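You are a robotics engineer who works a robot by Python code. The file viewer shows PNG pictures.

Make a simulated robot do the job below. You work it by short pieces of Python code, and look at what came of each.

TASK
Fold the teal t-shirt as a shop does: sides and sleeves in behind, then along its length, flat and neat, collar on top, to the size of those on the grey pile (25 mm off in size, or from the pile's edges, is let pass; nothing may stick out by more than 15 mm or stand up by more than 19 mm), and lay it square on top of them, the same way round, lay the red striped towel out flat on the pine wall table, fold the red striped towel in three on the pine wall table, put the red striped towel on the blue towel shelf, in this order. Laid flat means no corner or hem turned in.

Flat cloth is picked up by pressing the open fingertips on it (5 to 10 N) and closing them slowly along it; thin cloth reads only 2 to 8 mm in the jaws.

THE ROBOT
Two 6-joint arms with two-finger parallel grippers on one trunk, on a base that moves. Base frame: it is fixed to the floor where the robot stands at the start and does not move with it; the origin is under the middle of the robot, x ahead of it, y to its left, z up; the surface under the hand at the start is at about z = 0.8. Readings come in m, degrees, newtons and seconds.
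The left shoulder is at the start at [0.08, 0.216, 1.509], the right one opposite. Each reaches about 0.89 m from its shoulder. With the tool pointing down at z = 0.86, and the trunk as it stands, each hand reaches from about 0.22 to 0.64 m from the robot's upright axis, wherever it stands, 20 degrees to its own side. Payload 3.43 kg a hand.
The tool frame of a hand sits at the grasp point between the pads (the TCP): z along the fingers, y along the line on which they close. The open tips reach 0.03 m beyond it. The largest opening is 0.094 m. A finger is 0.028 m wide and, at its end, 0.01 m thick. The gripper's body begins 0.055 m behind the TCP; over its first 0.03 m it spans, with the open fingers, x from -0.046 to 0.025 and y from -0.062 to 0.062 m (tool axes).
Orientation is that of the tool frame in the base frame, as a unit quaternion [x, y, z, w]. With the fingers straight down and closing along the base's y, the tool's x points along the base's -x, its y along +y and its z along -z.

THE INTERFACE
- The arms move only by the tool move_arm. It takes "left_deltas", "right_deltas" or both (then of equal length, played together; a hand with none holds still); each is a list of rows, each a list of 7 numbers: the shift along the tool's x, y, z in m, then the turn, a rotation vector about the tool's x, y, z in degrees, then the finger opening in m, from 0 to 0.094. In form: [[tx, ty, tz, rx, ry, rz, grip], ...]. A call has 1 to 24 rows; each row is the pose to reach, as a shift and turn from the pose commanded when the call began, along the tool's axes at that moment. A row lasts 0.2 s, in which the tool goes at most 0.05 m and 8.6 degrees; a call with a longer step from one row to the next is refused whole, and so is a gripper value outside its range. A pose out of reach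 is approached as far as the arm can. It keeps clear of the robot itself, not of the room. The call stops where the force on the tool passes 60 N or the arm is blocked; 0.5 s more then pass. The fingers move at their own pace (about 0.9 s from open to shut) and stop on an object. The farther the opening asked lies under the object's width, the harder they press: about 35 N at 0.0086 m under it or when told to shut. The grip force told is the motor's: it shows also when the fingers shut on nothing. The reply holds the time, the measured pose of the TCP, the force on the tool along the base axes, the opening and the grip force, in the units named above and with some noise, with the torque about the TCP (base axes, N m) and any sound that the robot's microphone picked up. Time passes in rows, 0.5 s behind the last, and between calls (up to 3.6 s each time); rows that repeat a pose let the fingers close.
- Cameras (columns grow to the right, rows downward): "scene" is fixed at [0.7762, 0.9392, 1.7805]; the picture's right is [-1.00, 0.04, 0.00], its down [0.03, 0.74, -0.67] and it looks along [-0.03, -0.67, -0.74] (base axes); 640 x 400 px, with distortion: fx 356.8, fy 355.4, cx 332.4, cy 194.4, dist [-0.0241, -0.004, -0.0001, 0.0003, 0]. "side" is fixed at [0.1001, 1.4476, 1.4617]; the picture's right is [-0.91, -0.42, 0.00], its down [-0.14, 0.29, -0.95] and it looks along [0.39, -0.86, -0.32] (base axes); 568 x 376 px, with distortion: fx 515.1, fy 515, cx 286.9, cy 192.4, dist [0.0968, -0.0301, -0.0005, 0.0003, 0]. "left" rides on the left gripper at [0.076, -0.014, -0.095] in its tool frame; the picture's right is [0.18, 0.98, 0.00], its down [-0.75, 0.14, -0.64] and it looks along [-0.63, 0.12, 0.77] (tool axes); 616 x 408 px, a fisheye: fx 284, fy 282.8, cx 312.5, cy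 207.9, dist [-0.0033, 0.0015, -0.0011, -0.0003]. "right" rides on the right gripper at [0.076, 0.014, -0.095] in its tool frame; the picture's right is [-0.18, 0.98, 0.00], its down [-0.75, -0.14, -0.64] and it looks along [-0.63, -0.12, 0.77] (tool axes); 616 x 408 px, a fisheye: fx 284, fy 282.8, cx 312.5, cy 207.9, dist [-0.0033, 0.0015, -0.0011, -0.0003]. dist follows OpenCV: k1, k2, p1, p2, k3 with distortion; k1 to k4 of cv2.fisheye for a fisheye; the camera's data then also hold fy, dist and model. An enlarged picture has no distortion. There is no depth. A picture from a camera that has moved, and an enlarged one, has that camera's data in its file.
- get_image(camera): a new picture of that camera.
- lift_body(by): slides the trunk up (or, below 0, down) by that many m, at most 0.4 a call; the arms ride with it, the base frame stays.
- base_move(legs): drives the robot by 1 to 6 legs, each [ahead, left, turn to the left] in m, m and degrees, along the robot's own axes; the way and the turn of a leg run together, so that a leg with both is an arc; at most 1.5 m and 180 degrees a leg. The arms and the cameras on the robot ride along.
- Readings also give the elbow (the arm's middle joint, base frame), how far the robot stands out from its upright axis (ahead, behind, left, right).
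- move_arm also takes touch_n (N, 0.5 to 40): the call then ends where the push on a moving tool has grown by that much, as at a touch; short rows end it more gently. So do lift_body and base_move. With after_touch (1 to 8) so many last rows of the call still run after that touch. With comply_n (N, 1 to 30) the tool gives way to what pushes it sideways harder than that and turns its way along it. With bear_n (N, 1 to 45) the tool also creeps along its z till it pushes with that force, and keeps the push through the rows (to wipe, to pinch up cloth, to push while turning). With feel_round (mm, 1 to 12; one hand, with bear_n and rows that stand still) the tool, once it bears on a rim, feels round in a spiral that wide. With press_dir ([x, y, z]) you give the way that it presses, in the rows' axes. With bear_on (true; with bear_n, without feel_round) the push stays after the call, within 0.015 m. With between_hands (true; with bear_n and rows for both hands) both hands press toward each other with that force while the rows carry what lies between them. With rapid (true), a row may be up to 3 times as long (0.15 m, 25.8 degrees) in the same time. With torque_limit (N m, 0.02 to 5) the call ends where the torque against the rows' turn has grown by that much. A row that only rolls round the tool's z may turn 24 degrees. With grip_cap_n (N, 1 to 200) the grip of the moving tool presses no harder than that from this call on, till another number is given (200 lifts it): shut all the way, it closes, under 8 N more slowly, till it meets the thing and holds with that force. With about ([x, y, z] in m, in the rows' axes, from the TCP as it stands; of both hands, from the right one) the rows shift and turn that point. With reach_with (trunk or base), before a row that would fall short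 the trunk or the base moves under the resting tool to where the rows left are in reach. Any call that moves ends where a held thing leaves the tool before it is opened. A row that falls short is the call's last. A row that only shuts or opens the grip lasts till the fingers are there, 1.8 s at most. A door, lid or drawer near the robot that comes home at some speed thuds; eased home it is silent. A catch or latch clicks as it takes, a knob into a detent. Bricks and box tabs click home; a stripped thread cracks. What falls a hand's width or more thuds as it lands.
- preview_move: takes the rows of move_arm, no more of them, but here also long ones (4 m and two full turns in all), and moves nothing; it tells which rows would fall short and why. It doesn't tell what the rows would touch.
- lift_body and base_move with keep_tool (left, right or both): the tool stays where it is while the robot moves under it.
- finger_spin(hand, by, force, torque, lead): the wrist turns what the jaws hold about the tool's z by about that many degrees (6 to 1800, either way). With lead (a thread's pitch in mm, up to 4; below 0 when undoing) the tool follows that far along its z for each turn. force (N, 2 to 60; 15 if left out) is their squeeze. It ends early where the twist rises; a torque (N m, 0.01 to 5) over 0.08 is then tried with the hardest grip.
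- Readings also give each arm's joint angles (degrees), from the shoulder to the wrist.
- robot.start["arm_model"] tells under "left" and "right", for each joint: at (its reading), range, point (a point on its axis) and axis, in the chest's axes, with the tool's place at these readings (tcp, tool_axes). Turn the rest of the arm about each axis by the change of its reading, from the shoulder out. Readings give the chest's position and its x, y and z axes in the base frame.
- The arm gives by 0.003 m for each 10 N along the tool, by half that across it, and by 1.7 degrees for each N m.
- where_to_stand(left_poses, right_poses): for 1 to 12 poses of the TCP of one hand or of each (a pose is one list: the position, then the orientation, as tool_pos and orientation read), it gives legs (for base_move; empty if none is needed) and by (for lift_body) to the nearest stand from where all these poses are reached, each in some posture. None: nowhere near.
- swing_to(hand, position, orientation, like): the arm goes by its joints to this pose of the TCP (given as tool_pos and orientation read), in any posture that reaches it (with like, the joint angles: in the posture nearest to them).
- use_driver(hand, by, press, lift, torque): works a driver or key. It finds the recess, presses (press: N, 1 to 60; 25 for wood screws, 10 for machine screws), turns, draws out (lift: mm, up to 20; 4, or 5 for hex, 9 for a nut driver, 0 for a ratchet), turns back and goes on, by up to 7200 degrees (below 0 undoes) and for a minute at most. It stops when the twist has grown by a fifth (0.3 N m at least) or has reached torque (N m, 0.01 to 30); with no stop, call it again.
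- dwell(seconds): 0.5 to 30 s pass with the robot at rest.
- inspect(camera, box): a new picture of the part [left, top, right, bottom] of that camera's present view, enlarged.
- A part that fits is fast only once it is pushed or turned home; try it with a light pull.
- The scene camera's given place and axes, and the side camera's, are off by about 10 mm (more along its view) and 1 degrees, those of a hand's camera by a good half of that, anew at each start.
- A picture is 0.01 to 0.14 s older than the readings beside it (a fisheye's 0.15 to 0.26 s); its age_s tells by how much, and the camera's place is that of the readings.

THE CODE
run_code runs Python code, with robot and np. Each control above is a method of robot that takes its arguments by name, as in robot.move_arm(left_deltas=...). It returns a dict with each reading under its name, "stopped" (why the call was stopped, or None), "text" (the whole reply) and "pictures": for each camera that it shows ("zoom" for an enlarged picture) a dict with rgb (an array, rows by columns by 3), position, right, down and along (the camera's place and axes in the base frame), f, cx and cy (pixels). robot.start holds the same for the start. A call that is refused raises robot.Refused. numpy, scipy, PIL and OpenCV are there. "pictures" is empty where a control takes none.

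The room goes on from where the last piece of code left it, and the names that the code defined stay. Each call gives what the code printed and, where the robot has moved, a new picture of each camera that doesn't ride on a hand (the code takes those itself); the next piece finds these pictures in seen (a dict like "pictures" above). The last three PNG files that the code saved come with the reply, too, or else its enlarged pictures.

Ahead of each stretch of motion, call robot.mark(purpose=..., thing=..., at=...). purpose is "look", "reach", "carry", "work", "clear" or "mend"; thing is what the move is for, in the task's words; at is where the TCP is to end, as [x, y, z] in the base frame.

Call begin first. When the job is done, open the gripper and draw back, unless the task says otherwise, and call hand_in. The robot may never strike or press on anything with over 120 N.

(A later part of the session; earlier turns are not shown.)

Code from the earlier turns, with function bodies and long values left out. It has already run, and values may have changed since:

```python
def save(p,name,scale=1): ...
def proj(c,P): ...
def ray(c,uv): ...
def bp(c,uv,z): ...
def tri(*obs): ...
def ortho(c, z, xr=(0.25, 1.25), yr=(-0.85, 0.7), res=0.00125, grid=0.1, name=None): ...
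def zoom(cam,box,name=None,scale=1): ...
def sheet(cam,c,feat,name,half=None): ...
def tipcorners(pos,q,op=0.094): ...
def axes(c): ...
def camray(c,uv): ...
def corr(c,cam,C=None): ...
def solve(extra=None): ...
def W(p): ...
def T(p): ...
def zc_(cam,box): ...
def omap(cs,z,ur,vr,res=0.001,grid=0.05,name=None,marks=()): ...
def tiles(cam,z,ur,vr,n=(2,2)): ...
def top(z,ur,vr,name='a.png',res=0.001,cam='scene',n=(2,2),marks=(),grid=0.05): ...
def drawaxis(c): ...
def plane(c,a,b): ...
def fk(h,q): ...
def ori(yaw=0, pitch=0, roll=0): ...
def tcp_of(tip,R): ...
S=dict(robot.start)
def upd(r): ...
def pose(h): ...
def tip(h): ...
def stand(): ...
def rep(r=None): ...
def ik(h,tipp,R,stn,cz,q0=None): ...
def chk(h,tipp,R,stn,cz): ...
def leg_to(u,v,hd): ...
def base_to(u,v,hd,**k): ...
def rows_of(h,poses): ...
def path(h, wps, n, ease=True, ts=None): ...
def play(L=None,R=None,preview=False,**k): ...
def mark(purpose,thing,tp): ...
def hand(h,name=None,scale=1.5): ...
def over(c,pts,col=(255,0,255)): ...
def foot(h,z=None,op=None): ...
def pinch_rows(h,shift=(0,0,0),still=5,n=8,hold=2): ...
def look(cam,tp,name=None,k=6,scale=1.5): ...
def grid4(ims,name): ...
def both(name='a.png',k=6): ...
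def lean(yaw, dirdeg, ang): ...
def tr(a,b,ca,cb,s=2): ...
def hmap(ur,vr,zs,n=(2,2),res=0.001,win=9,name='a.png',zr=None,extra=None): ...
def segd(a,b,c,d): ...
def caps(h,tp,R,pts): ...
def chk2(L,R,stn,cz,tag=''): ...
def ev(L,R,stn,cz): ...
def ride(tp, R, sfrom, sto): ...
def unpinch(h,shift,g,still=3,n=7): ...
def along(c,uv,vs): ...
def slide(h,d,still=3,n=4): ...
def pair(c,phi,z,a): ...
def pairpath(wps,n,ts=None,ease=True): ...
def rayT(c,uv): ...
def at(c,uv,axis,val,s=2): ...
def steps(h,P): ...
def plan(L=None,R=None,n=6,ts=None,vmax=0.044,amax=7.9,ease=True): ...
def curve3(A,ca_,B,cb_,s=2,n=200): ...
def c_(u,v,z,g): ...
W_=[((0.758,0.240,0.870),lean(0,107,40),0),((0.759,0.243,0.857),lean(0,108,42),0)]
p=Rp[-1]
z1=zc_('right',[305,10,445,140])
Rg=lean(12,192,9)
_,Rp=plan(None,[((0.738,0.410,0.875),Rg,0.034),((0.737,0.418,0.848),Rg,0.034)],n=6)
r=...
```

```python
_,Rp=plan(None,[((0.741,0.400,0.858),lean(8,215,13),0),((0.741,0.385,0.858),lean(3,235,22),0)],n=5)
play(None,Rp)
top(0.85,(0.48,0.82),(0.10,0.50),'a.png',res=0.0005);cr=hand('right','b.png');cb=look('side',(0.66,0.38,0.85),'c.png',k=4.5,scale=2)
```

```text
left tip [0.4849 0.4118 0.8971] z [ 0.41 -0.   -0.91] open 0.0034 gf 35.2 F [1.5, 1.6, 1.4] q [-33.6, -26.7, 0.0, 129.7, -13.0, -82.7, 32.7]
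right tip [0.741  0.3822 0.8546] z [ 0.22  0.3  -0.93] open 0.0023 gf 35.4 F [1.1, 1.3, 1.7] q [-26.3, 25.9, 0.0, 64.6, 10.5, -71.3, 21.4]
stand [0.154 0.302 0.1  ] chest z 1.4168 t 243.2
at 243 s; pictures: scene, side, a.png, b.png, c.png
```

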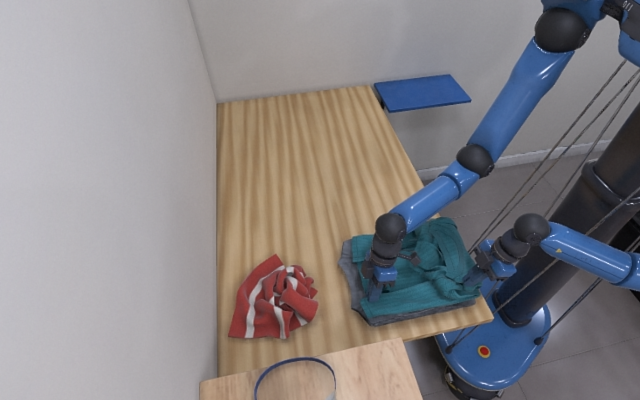

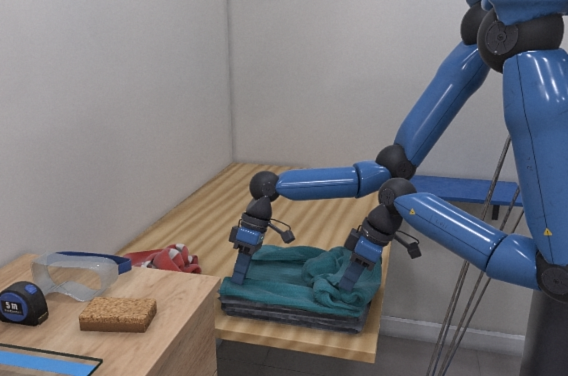

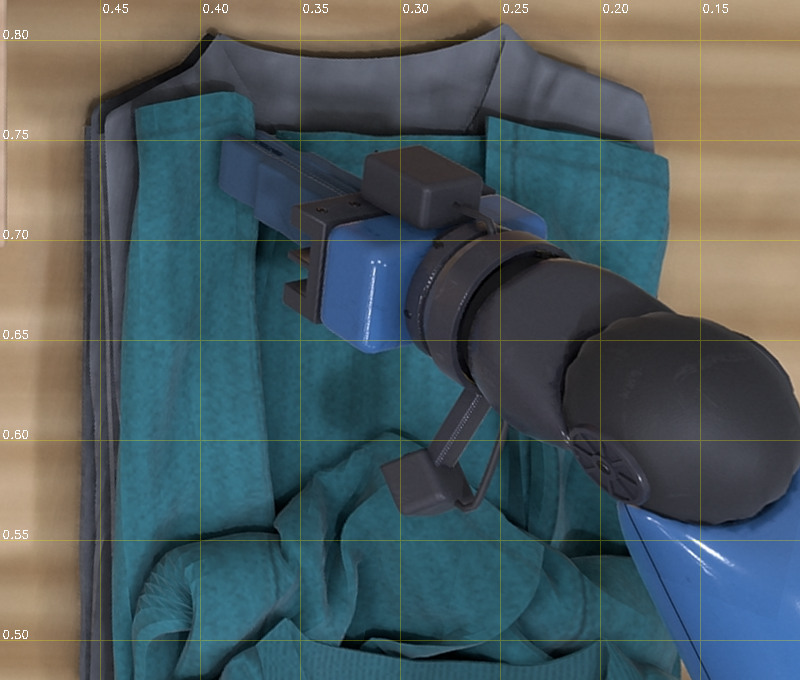

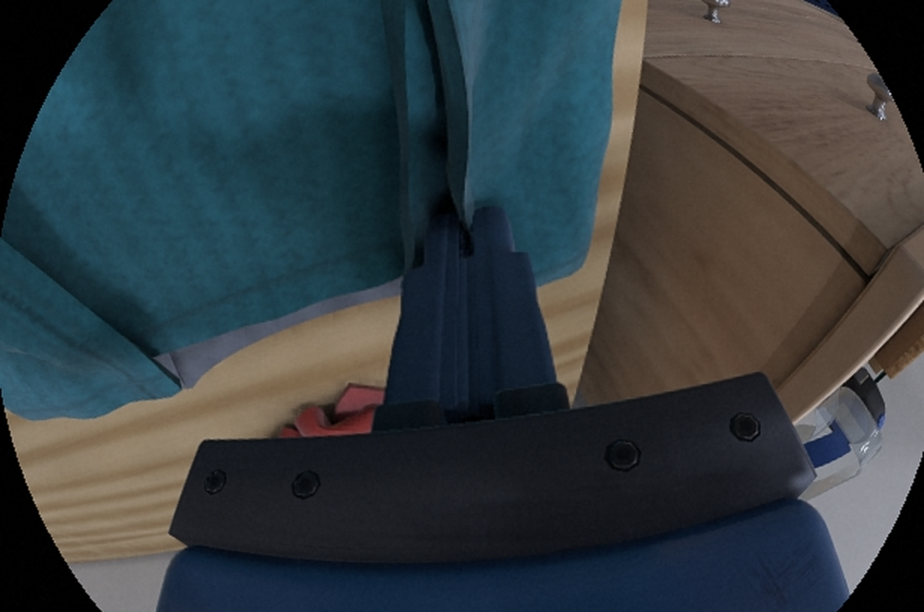

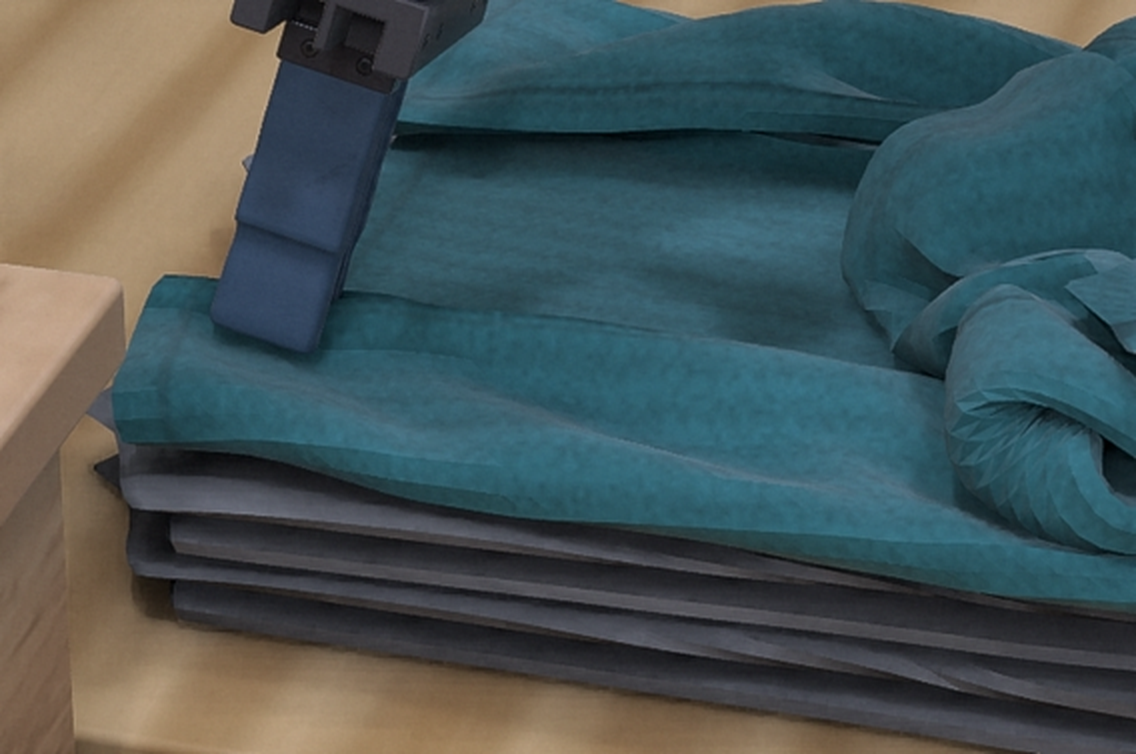

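```python
p=tip('right');R=pose('right')[1]
Rp=[(p,R,0.010),(p+[0,-0.003,0],R,0.014),(p+[0,-0.012,-0.002],R,0.014),(p+[0,-0.026,-0.004],R,0.014),(p+[0,-0.042,-0.003],R,0.014),(p+[-0.002,-0.062,0.008],R,0.018)]
play(None,Rp)
_,Rp=plan(None,[((0.70,0.24,0.92),lean(0,200,17),0.026),((0.56,0.17,0.965),ori(0,18),0.034)],n=8)
play(None,Rp)
top(0.86,(0.36,0.82),(0.10,0.50),'a.png',res=0.0006);cr=hand('right','b.png');cb=look('side',(0.60,0.32,0.86),'c.png',k=3.5,scale=2)
```

```text
left tip [0.4851 0.412  0.8969] z [ 0.41 -0.   -0.91] open 0.0034 gf 35.5 F [1.7, 1.7, 1.4] q [-33.6, -26.7, 0.0, 129.7, -13.0, -82.7, 32.7]
right tip [0.7387 0.3204 0.8622] z [ 0.21  0.3  -0.93] open 0.0185 gf 0.0 F [0.6, 1.5, 1.7] q [-19.8, 21.0, 0.0, 73.7, 12.6, -77.0, 15.6]
stand [0.154 0.302 0.1  ] chest z 1.4168 t 250.0
left tip [0.4852 0.4116 0.8969] z [ 0.41 -0.   -0.91] open 0.0034 gf 34.5 F [1.5, 1.7, 1.5] q [-33.6, -26.7, 0.0, 129.7, -13.0, -82.7, 32.7]
right tip [0.5599 0.1706 0.9653] z [ 0.31  0.   -0.95] open 0.0334 gf 0.0 F [2.1, 0.6, 0.2] q [-18.7, -9.2, 0.0, 131.0, -5.9, -104.6, 16.7]
stand [0.154 0.302 0.1  ] chest z 1.4168 t 252.3
at 252 s; pictures: scene, side, a.png, b.png, c.png
```

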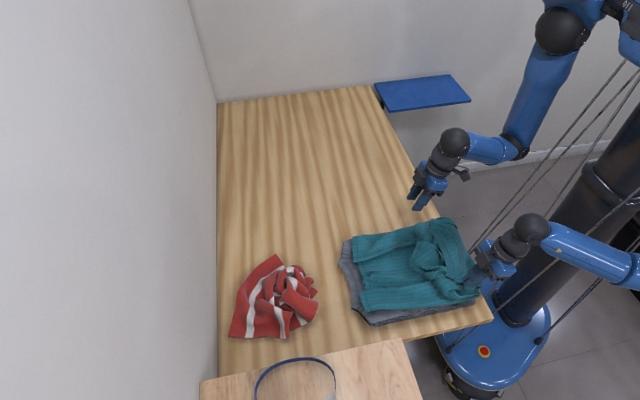

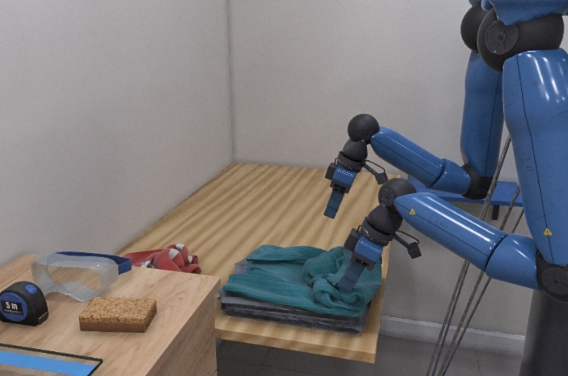

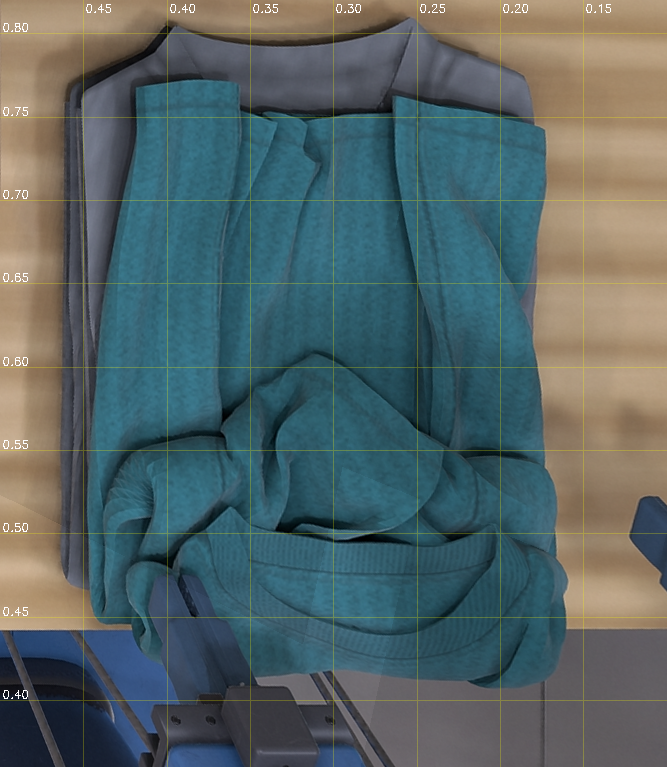

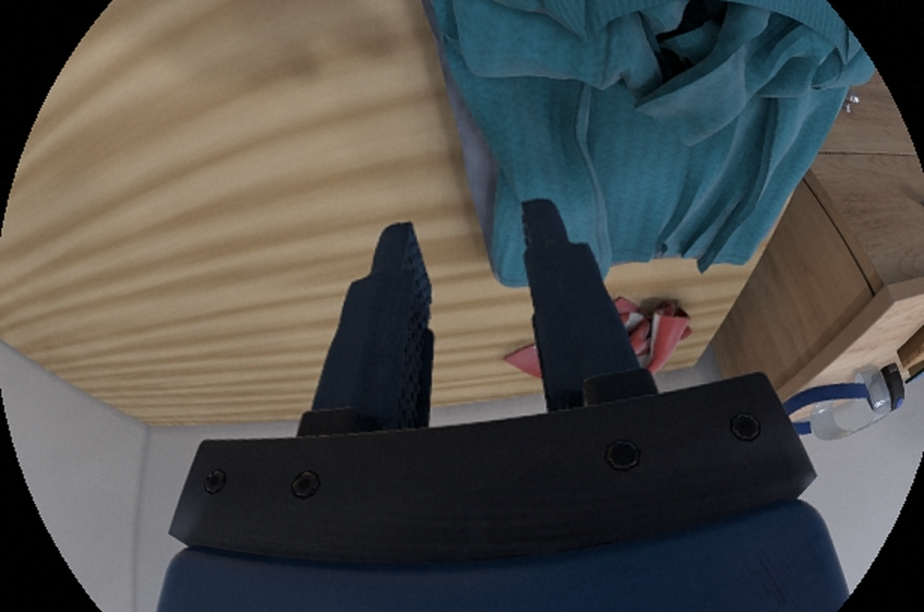

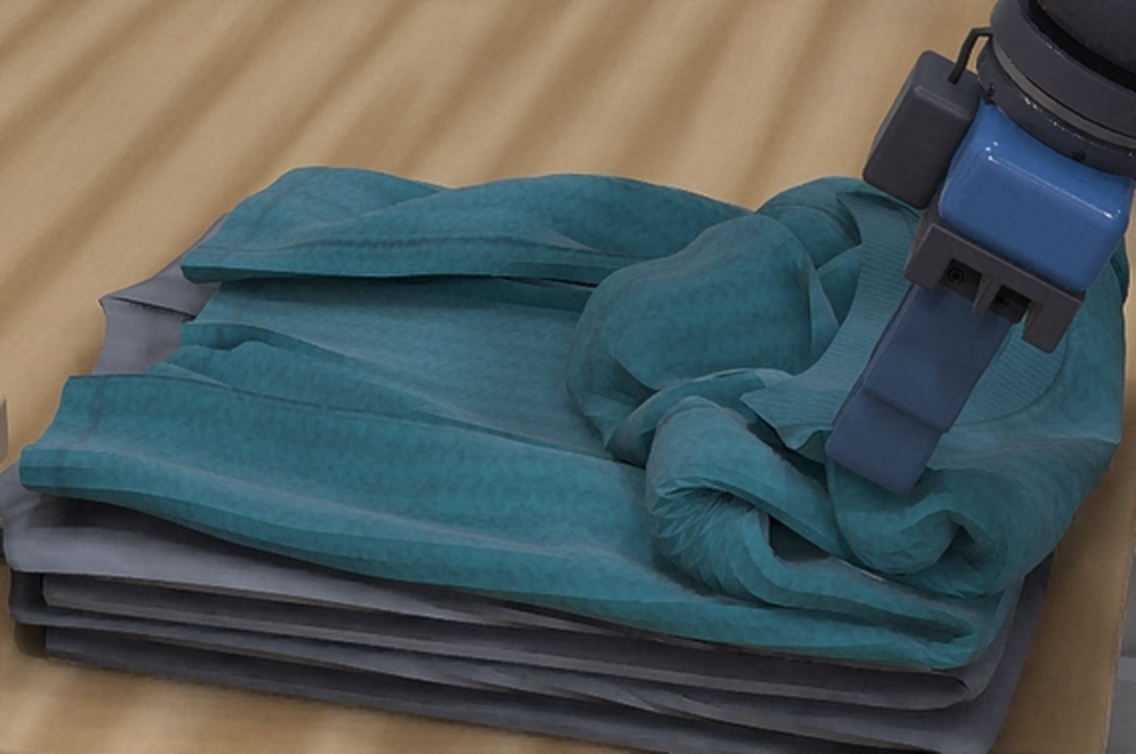

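```python
ca=look('scene',(0.73,0.37,0.85),'a.png',k=6,scale=2);cb=look('side',(0.73,0.37,0.85),'b.png',k=8,scale=2)
```

```text
at 252 s; pictures: a.png, b.png
```

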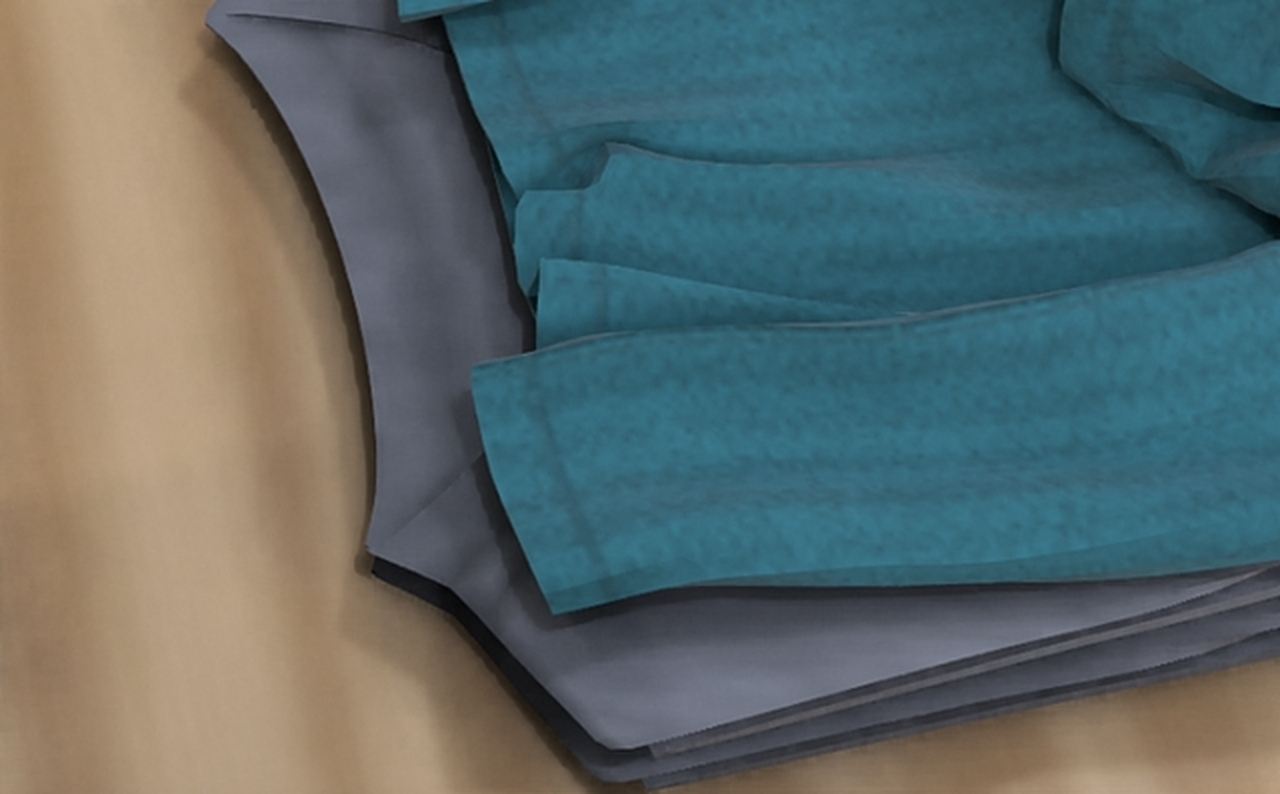

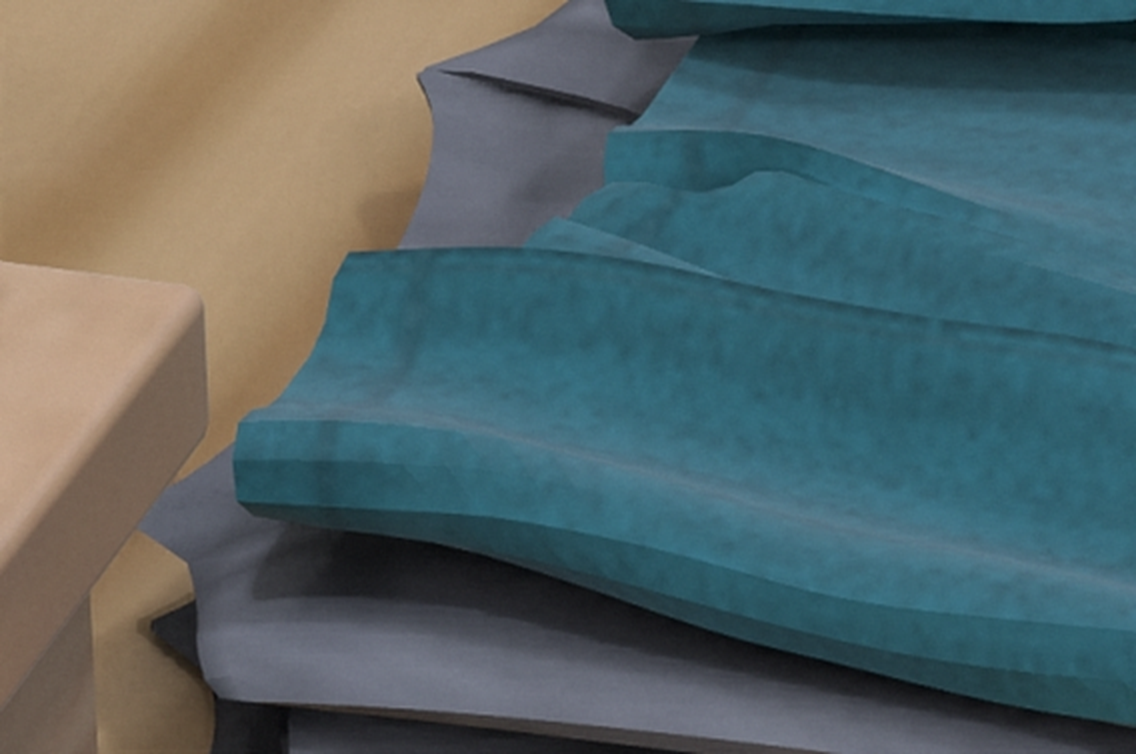

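```python
for nm,a,b in [('corner',(472,366),(350,253)),('foldcorner',(553,613),(237,503)),('w1',(541,259),(555,217)),('w2',(523,191),(610,184)),('w3',(609,143),(765,172)),('pile tip',(367,550),(140,530)),('pileR tip',(207,22),(418,76))]:
    print(nm,tr(a,b,ca,cb))
Lh=(tip('left'),pose('left')[1])
for w in [((0.764,0.362,0.853),lean(0,235,24)),((0.745,0.43,0.905),lean(0,245,25)),((0.715,0.485,0.895),lean(0,255,25)),((0.715,0.485,0.895),lean(0,255,32))]: chk2(Lh,w,stand(),1.4168)
```

```text
corner (array([0.7693, 0.3567, 0.8588]), [0.0001, 0.0001])
foldcorner (array([0.7656, 0.4144, 0.8492]), [0.0002, 0.0002])
w1 (array([0.7454, 0.3321, 0.8552]), [0.0001, 0.0001])
w2 (array([0.7437, 0.3113, 0.8503]), [0.0001, 0.0001])
w3 (array([0.7204, 0.3046, 0.8522]), [0.0005, 0.0005])
pile tip (array([0.7978, 0.377 , 0.8183]), [0.0009, 0.0009])
pileR tip (array([0.8043, 0.2325, 0.8219]), [0.0002, 0.0002])
 err 0.0 0.0 gap 0.124 (3, 1) [-34 -27 130 -13 -83  33] [-22  27  62  14 -69  20] elb z 1.08 1.11
 err 0.0 0.0 gap 0.110 (3, 1) [-34 -27 130 -13 -83  33] [-28  30  66  15 -76  27] elb z 1.08 1.12
 err 0.0 0.0 gap 0.086 (2, 1) [-34 -27 130 -13 -83  33] [-34  33  59  17 -74  32] elb z 1.08 1.13
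 err 0.0 0.0 gap 0.088 (3, 1) [-34 -27 130 -13 -83  33] [-32  29  63  23 -69  28] elb z 1.08 1.12
at 252 s; pictures: none, as the robot has not moved
```

```python
mark('mend','teal t-shirt',(0.766,0.362,0.849))
Rg=lean(0,235,24);zt=T(Rg[:,2]);g=np.array([0.766,0.362,0.8485])
_,Rp=plan(None,[((0.69,0.27,0.94),lean(0,215,21),0.028),(g-0.035*zt,Rg,0.026),(g,Rg,0.026)],n=12,ts=[0.42,0.8,1])
Rp+=[(g,Rg,x) for x in(0.018,0.008,0,0,0)]
play(None,Rp)
c0=hand('right')
if S['right_opening']>0.001:
    _,Rp=plan(None,[((0.76,0.385,0.885),lean(0,238,24),0),((0.742,0.435,0.905),lean(0,245,24),0),((0.718,0.482,0.895),lean(0,252,24),0)],n=10)
    play(None,Rp)
grid4([c0['rgb'],hand('right')['rgb'],look('scene',(0.70,0.38,0.86),k=5)['rgb'],look('side',(0.70,0.38,0.86),k=5)['rgb']],'a.png')
```

```text
left tip [0.4848 0.4117 0.897 ] z [ 0.41 -0.   -0.91] open 0.0034 gf 34.5 F [1.7, 1.3, 1.5] q [-33.6, -26.7, 0.0, 129.7, -13.0, -82.7, 32.7]
right tip [0.7657 0.3624 0.8493] z [ 0.24  0.33 -0.91] open 0.0027 gf 34.8 F [0.0, 0.8, 4.1] q [-22.7, 27.7, 0.0, 60.2, 13.3, -67.7, 19.8]
stand [0.154 0.302 0.1  ] chest z 1.4168 t 261.4
left tip [0.4851 0.4118 0.897 ] z [ 0.41 -0.   -0.91] open 0.0034 gf 35.0 F [1.6, 1.1, 1.4] q [-33.6, -26.7, 0.0, 129.7, -13.0, -82.7, 32.7]
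right tip [0.7178 0.4812 0.894 ] z [ 0.13  0.39 -0.91] open 0.0025 gf 34.9 F [1.4, 0.8, 2.4] q [-33.9, 33.2, 0.0, 59.0, 15.0, -73.5, 31.8]
stand [0.154 0.302 0.1  ] chest z 1.4168 t 263.8
at 264 s; pictures: scene, side, a.png
```

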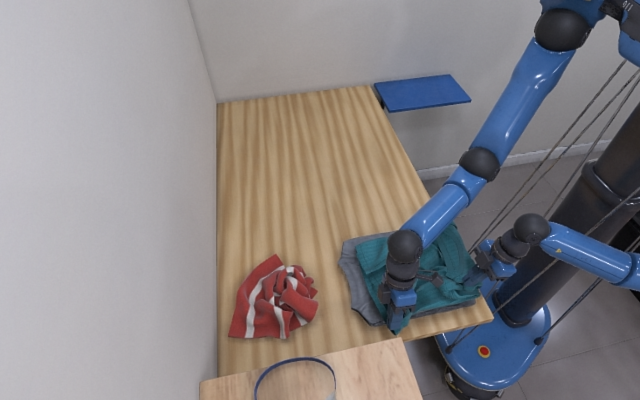

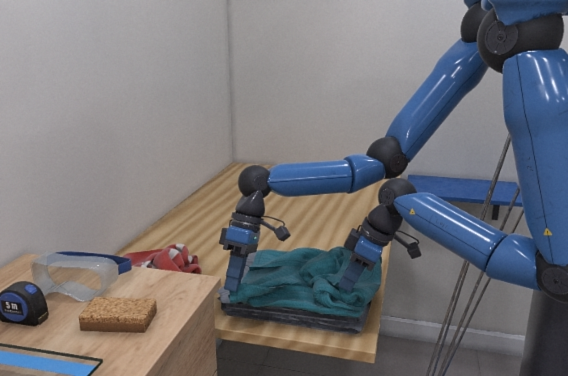

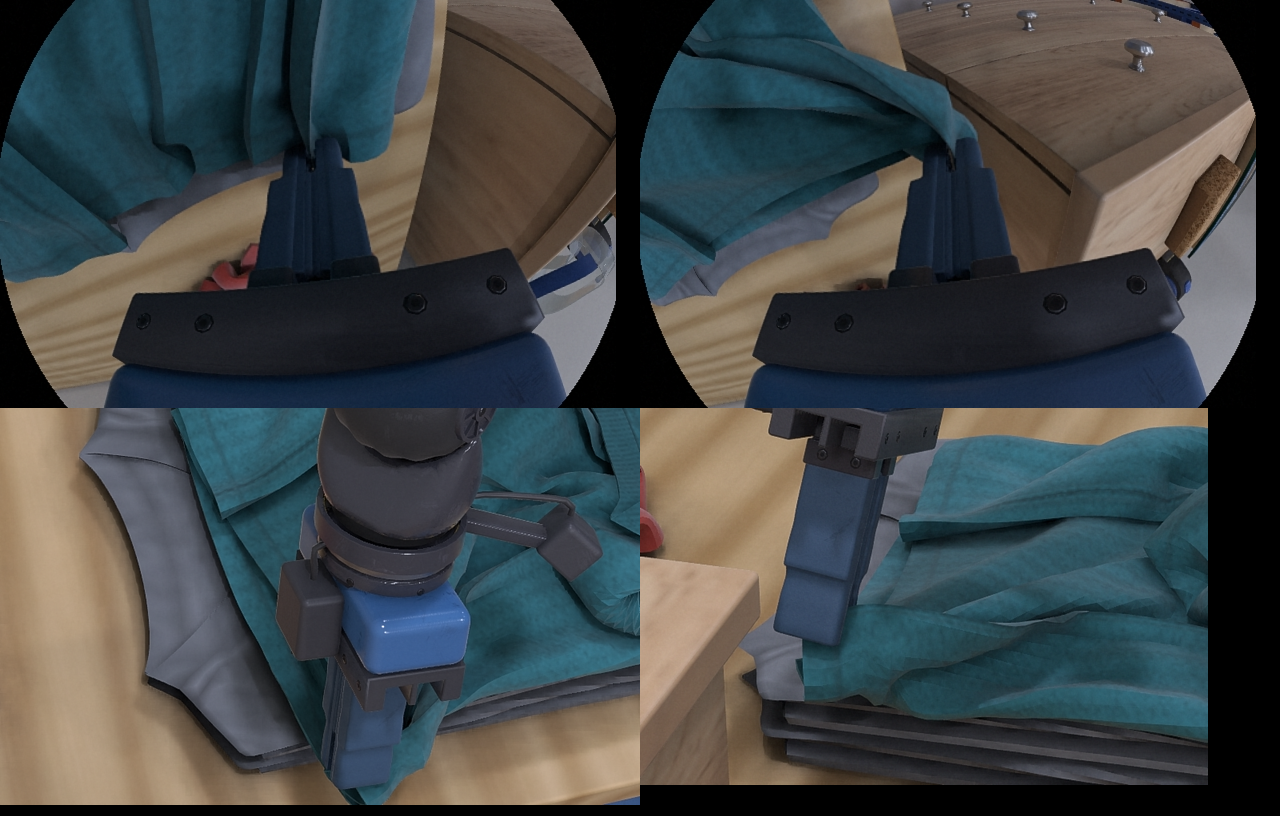

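```python
top(0.85,(0.46,0.82),(0.10,0.52),'a.png',res=0.0005);cr=hand('right','b.png');cb=look('side',(0.66,0.33,0.85),'c.png',k=4,scale=2)
```

```text
at 264 s; pictures: a.png, b.png, c.png
```

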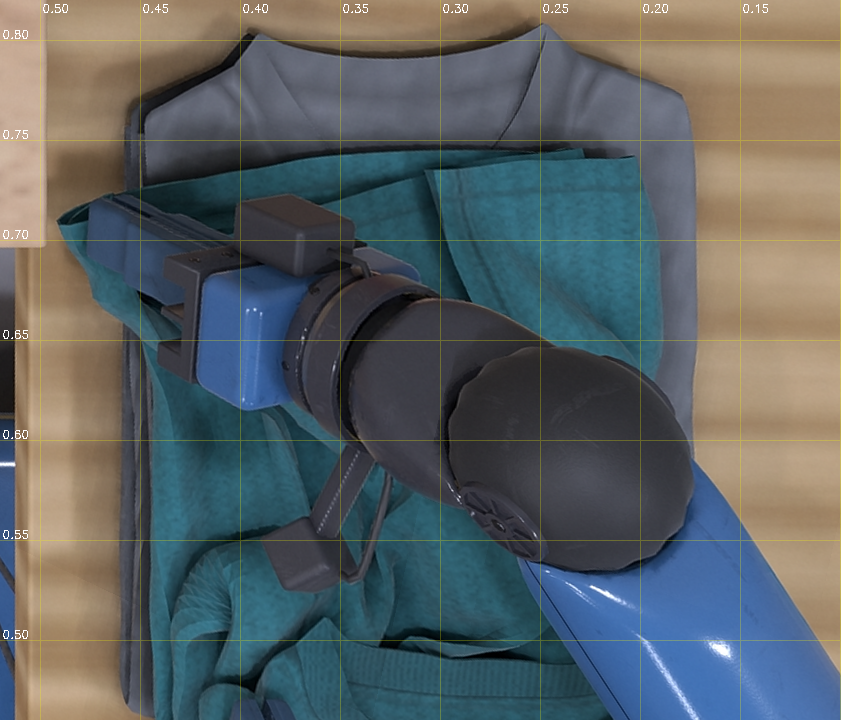

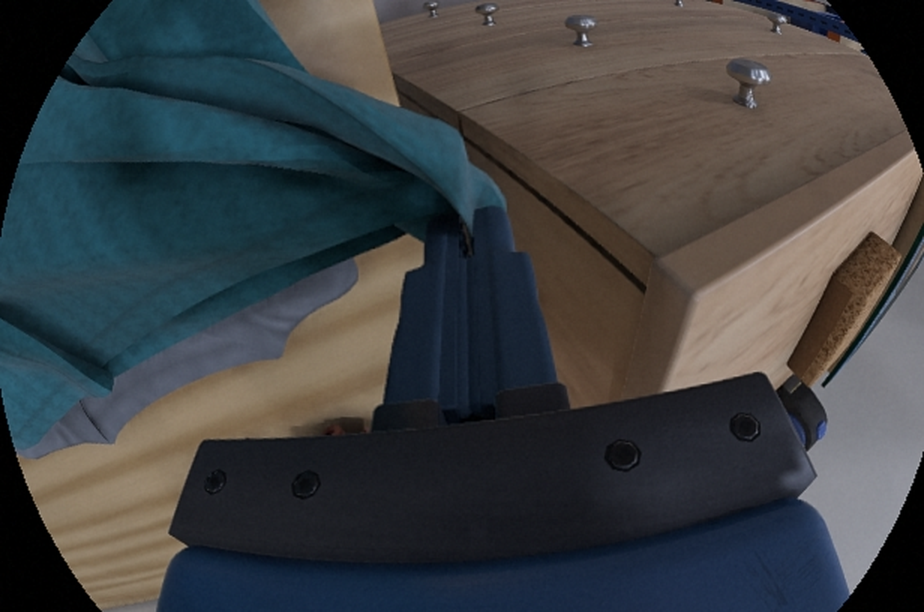

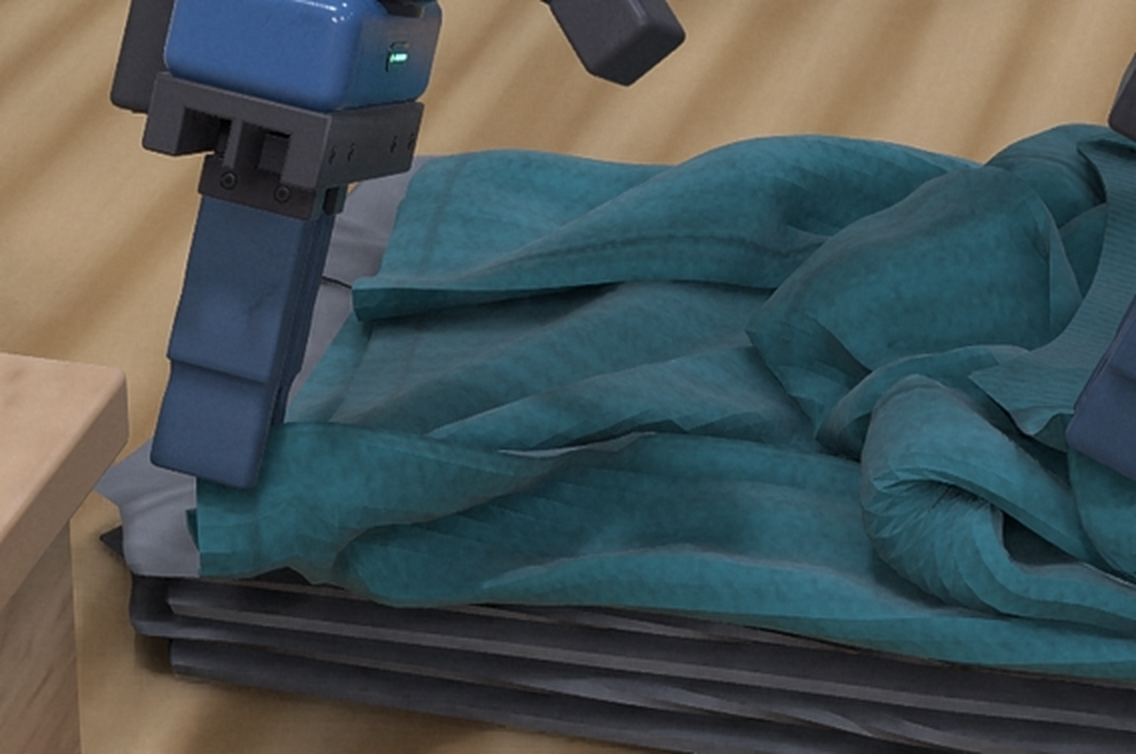

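```python
W_=[((0.742,0.462,0.897),lean(0,248,26),0),((0.762,0.432,0.882),lean(0,243,30),0),((0.768,0.410,0.862),lean(0,243,34),0)]
_,Rp=plan(None,W_,n=9)
r=play(None,Rp,preview=True)
if 'every row' in r['text']:
    play(None,Rp)
    top(0.85,(0.46,0.82),(0.10,0.52),'a.png',res=0.0005);cr=hand('right','b.png');cb=look('side',(0.66,0.33,0.85),'c.png',k=4,scale=2)
```

```text
every row is in reach
left tip [0.485  0.4116 0.897 ] z [ 0.41 -0.   -0.91] open 0.0034 gf 35.1 F [1.7, 1.2, 1.4] q [-33.6, -26.7, 0.0, 129.7, -13.0, -82.7, 32.7]
right tip [0.7685 0.4115 0.8631] z [ 0.26  0.5  -0.83] open 0.0025 gf 34.8 F [0.0, 0.4, 2.6] q [-23.7, 28.3, 0.0, 58.0, 23.9, -60.7, 16.9]
stand [0.154 0.302 0.1  ] chest z 1.4168 t 266.6
at 267 s; pictures: scene, side, a.png, b.png, c.png
```

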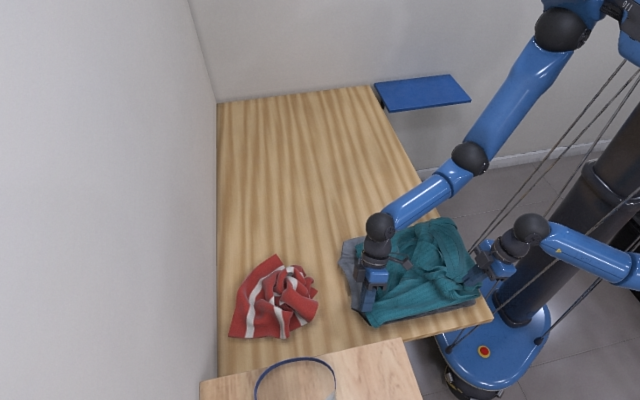

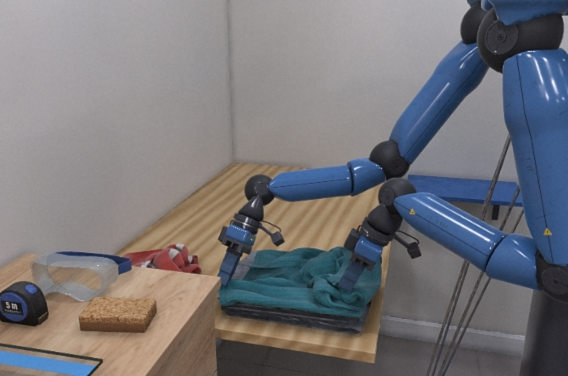

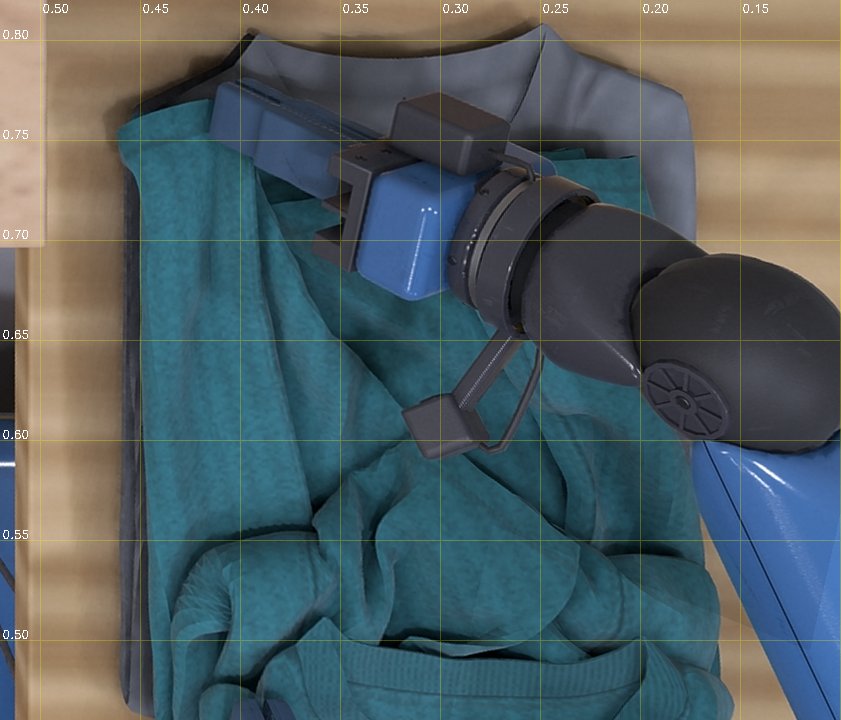

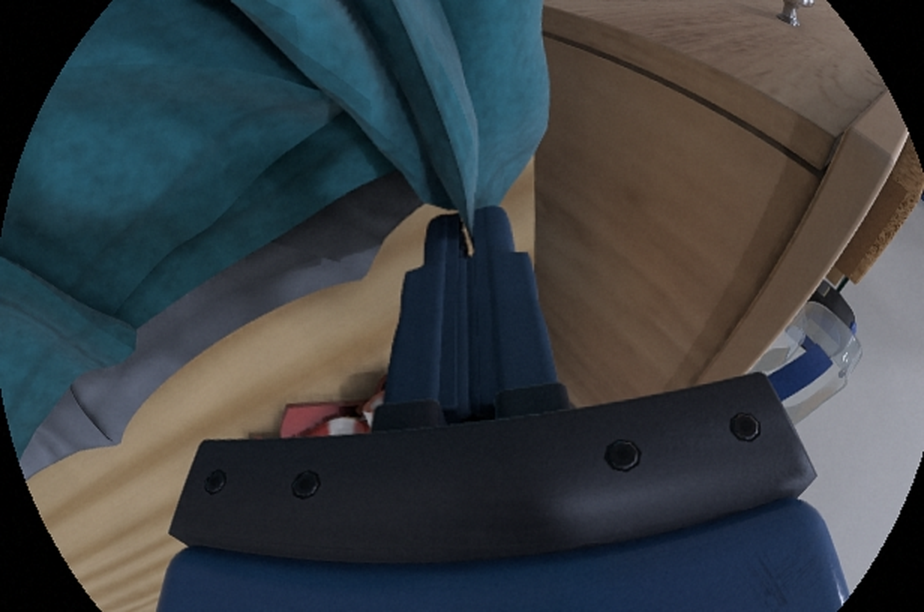

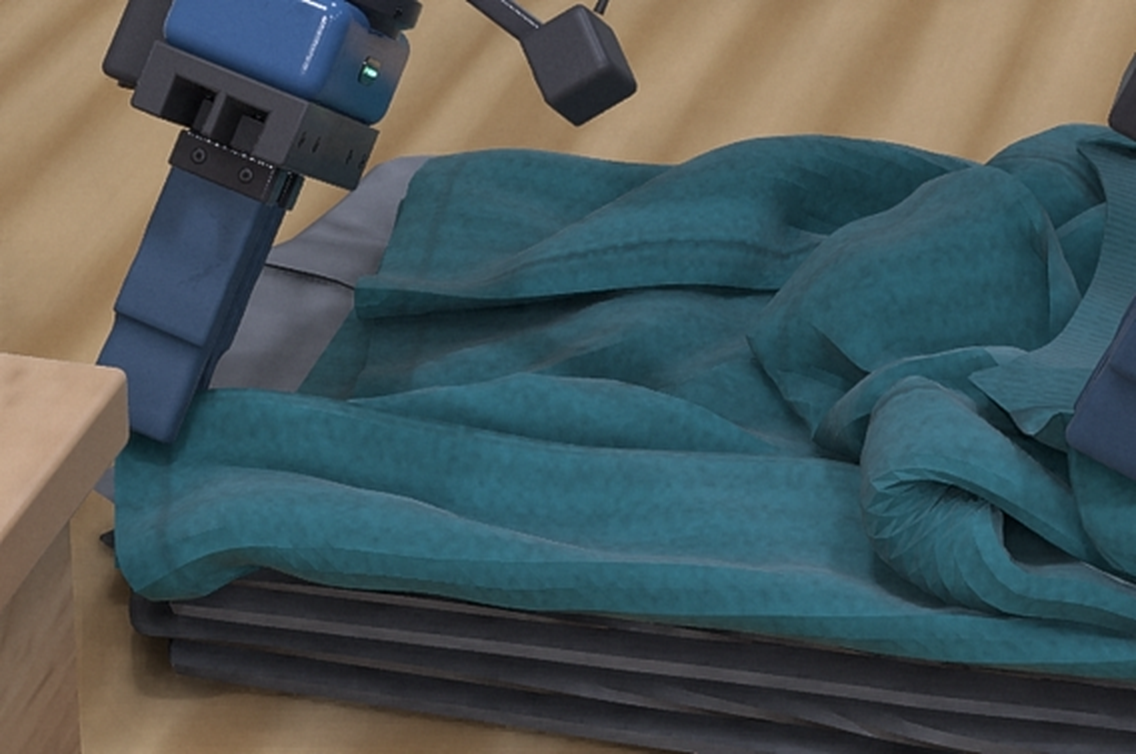

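```python
p=tip('right');R=pose('right')[1];zt=T(R[:,2]);q=p+[0,-0.003,-0.004]
Rp=[(q,R,0),(q,R,0.010),(q,R,0.016),(q-0.006*zt,R,0.016),(q-0.018*zt,R,0.016),(q-0.036*zt,R,0.018)]
play(None,Rp)
_,Rp=plan(None,[((0.745,0.30,0.925),lean(0,245,20),0.03),((0.728,0.205,0.90),lean(0,250,6),0.044)],n=8)
play(None,Rp)
top(0.85,(0.46,0.82),(0.10,0.52),'a.png',res=0.0005);cr=hand('right','b.png');cb=look('side',(0.66,0.33,0.85),'c.png',k=4,scale=2)
```

```text
left tip [0.4849 0.4116 0.8971] z [ 0.41 -0.   -0.91] open 0.0034 gf 35.1 F [1.6, 1.2, 1.5] q [-33.6, -26.7, 0.0, 129.7, -13.0, -82.7, 32.7]
right tip [0.7586 0.39   0.8891] z [ 0.26  0.5  -0.83] open 0.0164 gf 0.1 F [0.1, 1.9, 1.1] q [-22.0, 24.2, 0.0, 69.3, 23.2, -68.0, 18.3]
stand [0.154 0.302 0.1  ] chest z 1.4168 t 268.9
left tip [0.4851 0.4118 0.897 ] z [ 0.41 -0.   -0.91] open 0.0034 gf 35.4 F [1.6, 1.1, 1.5] q [-33.6, -26.7, 0.0, 129.7, -13.0, -82.7, 32.7]
right tip [0.7292 0.2053 0.8995] z [ 0.03  0.1  -0.99] open 0.0443 gf 0.1 F [0.6, 2.3, 0.7] q [-11.1, 23.9, 0.0, 78.7, 5.4, -99.8, 12.0]
stand [0.154 0.302 0.1  ] chest z 1.4168 t 271.0
at 271 s; pictures: scene, side, a.png, b.png, c.png
```

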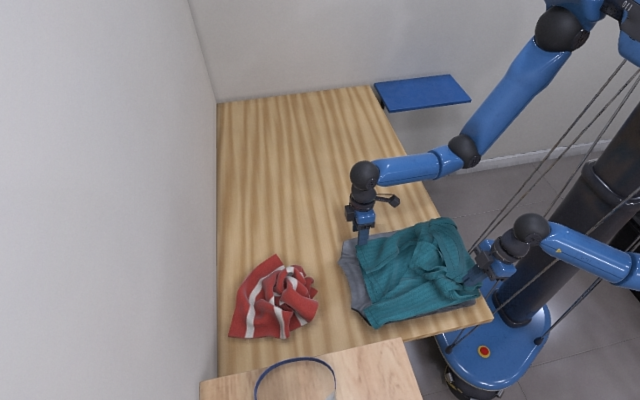

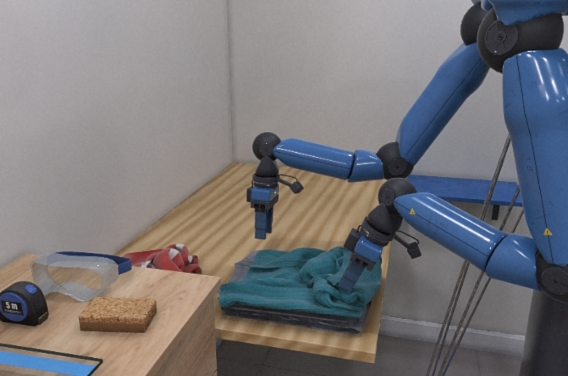

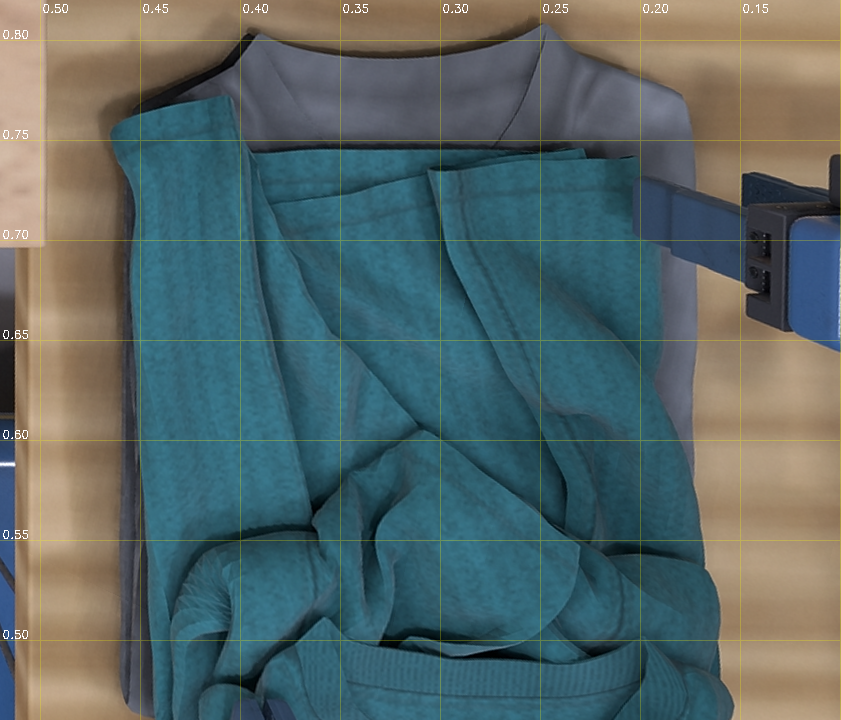

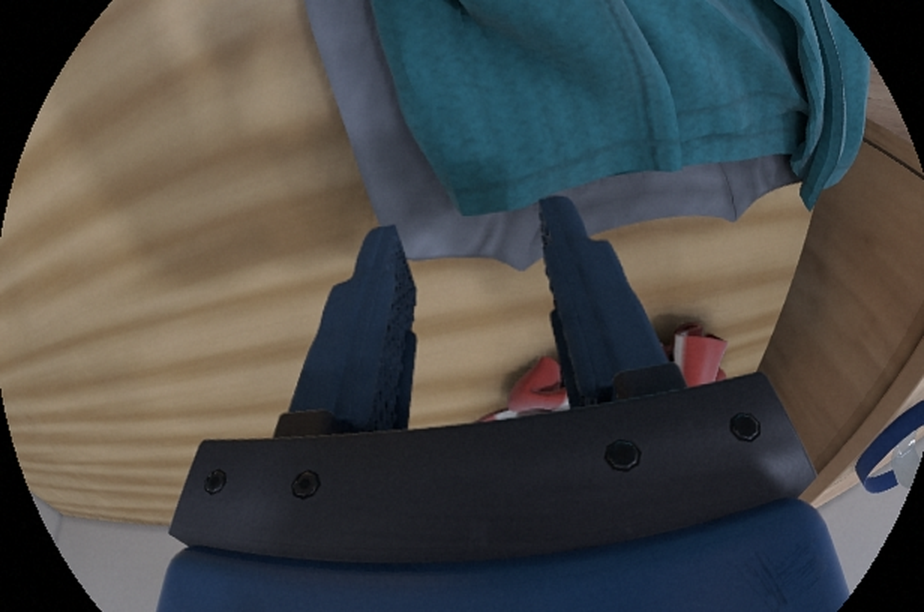

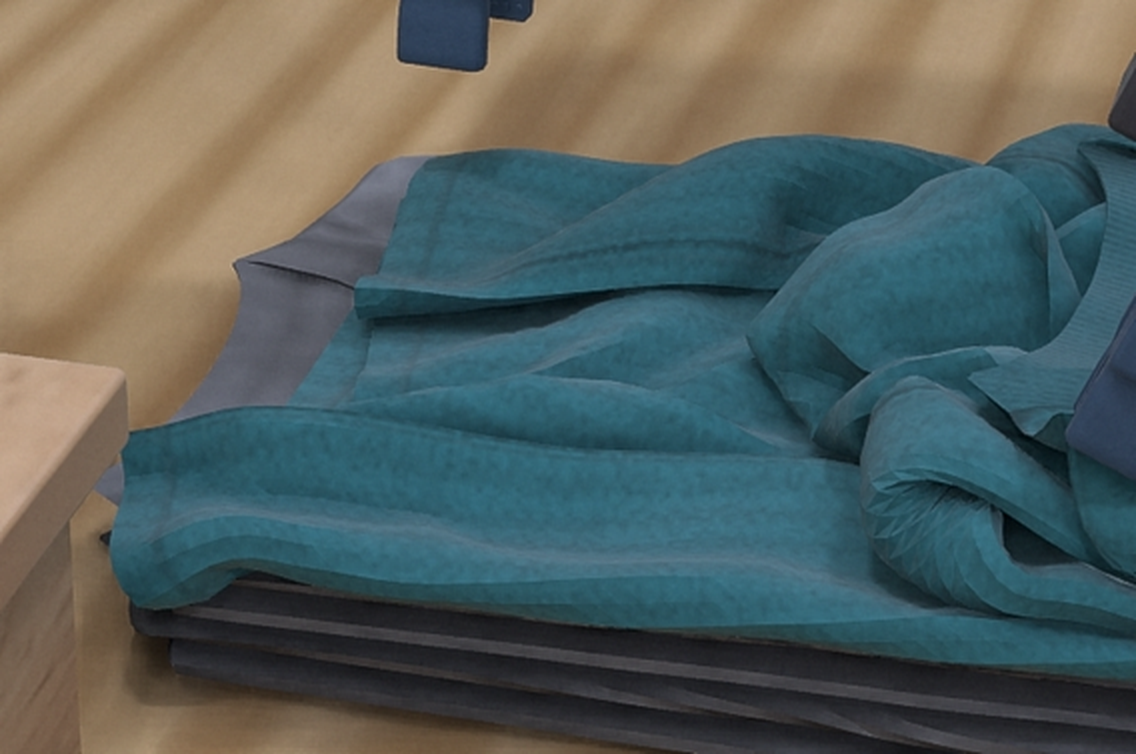

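```python
mark('mend','teal t-shirt',(0.735,0.19,0.85))
Rg=lean(5,255,5)
_,Rp=plan(None,[((0.724,0.208,0.847),Rg,0.044)],n=4)
play(None,Rp)
r=play(None,pinch_rows('right',(-0.001,0.016,0),still=5),bear_n=8)
c0=hand('right')
p=tip('right')
if S['right_opening']>0.002:
    _,Rp=plan(None,[(p+[0.003,-0.006,0.009],lean(3,262,12),0),(p+[0.016,-0.032,0.011],lean(0,266,28),0)],n=6)
    play(None,Rp)
top(0.85,(0.46,0.82),(0.10,0.52),'a.png',res=0.0005);grid4([c0['rgb'],hand('right')['rgb'],look('side',(0.66,0.33,0.85),k=4)['rgb'],look('scene',(0.70,0.22,0.85),k=6)['rgb']],'b.png')
```

```text
left tip [0.485  0.4117 0.897 ] z [ 0.41 -0.   -0.91] open 0.0034 gf 34.3 F [1.6, 0.9, 1.4] q [-33.6, -26.7, 0.0, 129.7, -13.0, -82.7, 32.7]
right tip [0.7238 0.2076 0.8469] z [ 0.03  0.08 -1.  ] open 0.0441 gf 0.1 F [2.0, 0.2, 1.9] q [-12.0, 22.9, 0.0, 70.8, 4.3, -91.1, 7.5]
stand [0.154 0.302 0.1  ] chest z 1.4168 t 272.2
left tip [0.4845 0.4114 0.8971] z [ 0.41 -0.   -0.91] open 0.0034 gf 35.0 F [2.1, 1.0, 1.5] q [-33.6, -26.7, 0.0, 129.7, -13.0, -82.7, 32.7]
right tip [0.7236 0.2229 0.8444] z [ 0.03  0.09 -1.  ] open 0.0027 gf 35.1 F [1.9, -2.9, 6.8] q [-13.6, 23.8, 0.0, 69.0, 4.5, -90.2, 8.7]
stand [0.154 0.302 0.1  ] chest z 1.4168 t 275.4
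left tip [0.4849 0.4115 0.8971] z [ 0.41 -0.   -0.91] open 0.0034 gf 35.1 F [2.3, 1.0, 1.5] q [-33.6, -26.7, 0.0, 129.7, -13.0, -82.7, 32.7]
right tip [0.739  0.1912 0.8515] z [ 0.03  0.47 -0.88] open 0.0025 gf 34.6 F [-0.6, 2.0, 1.5] q [0.5, 23.9, 0.0, 65.3, 27.9, -87.6, -1.0]
stand [0.154 0.302 0.1  ] chest z 1.4168 t 277.0
at 277 s; pictures: scene, side, a.png, b.png
```

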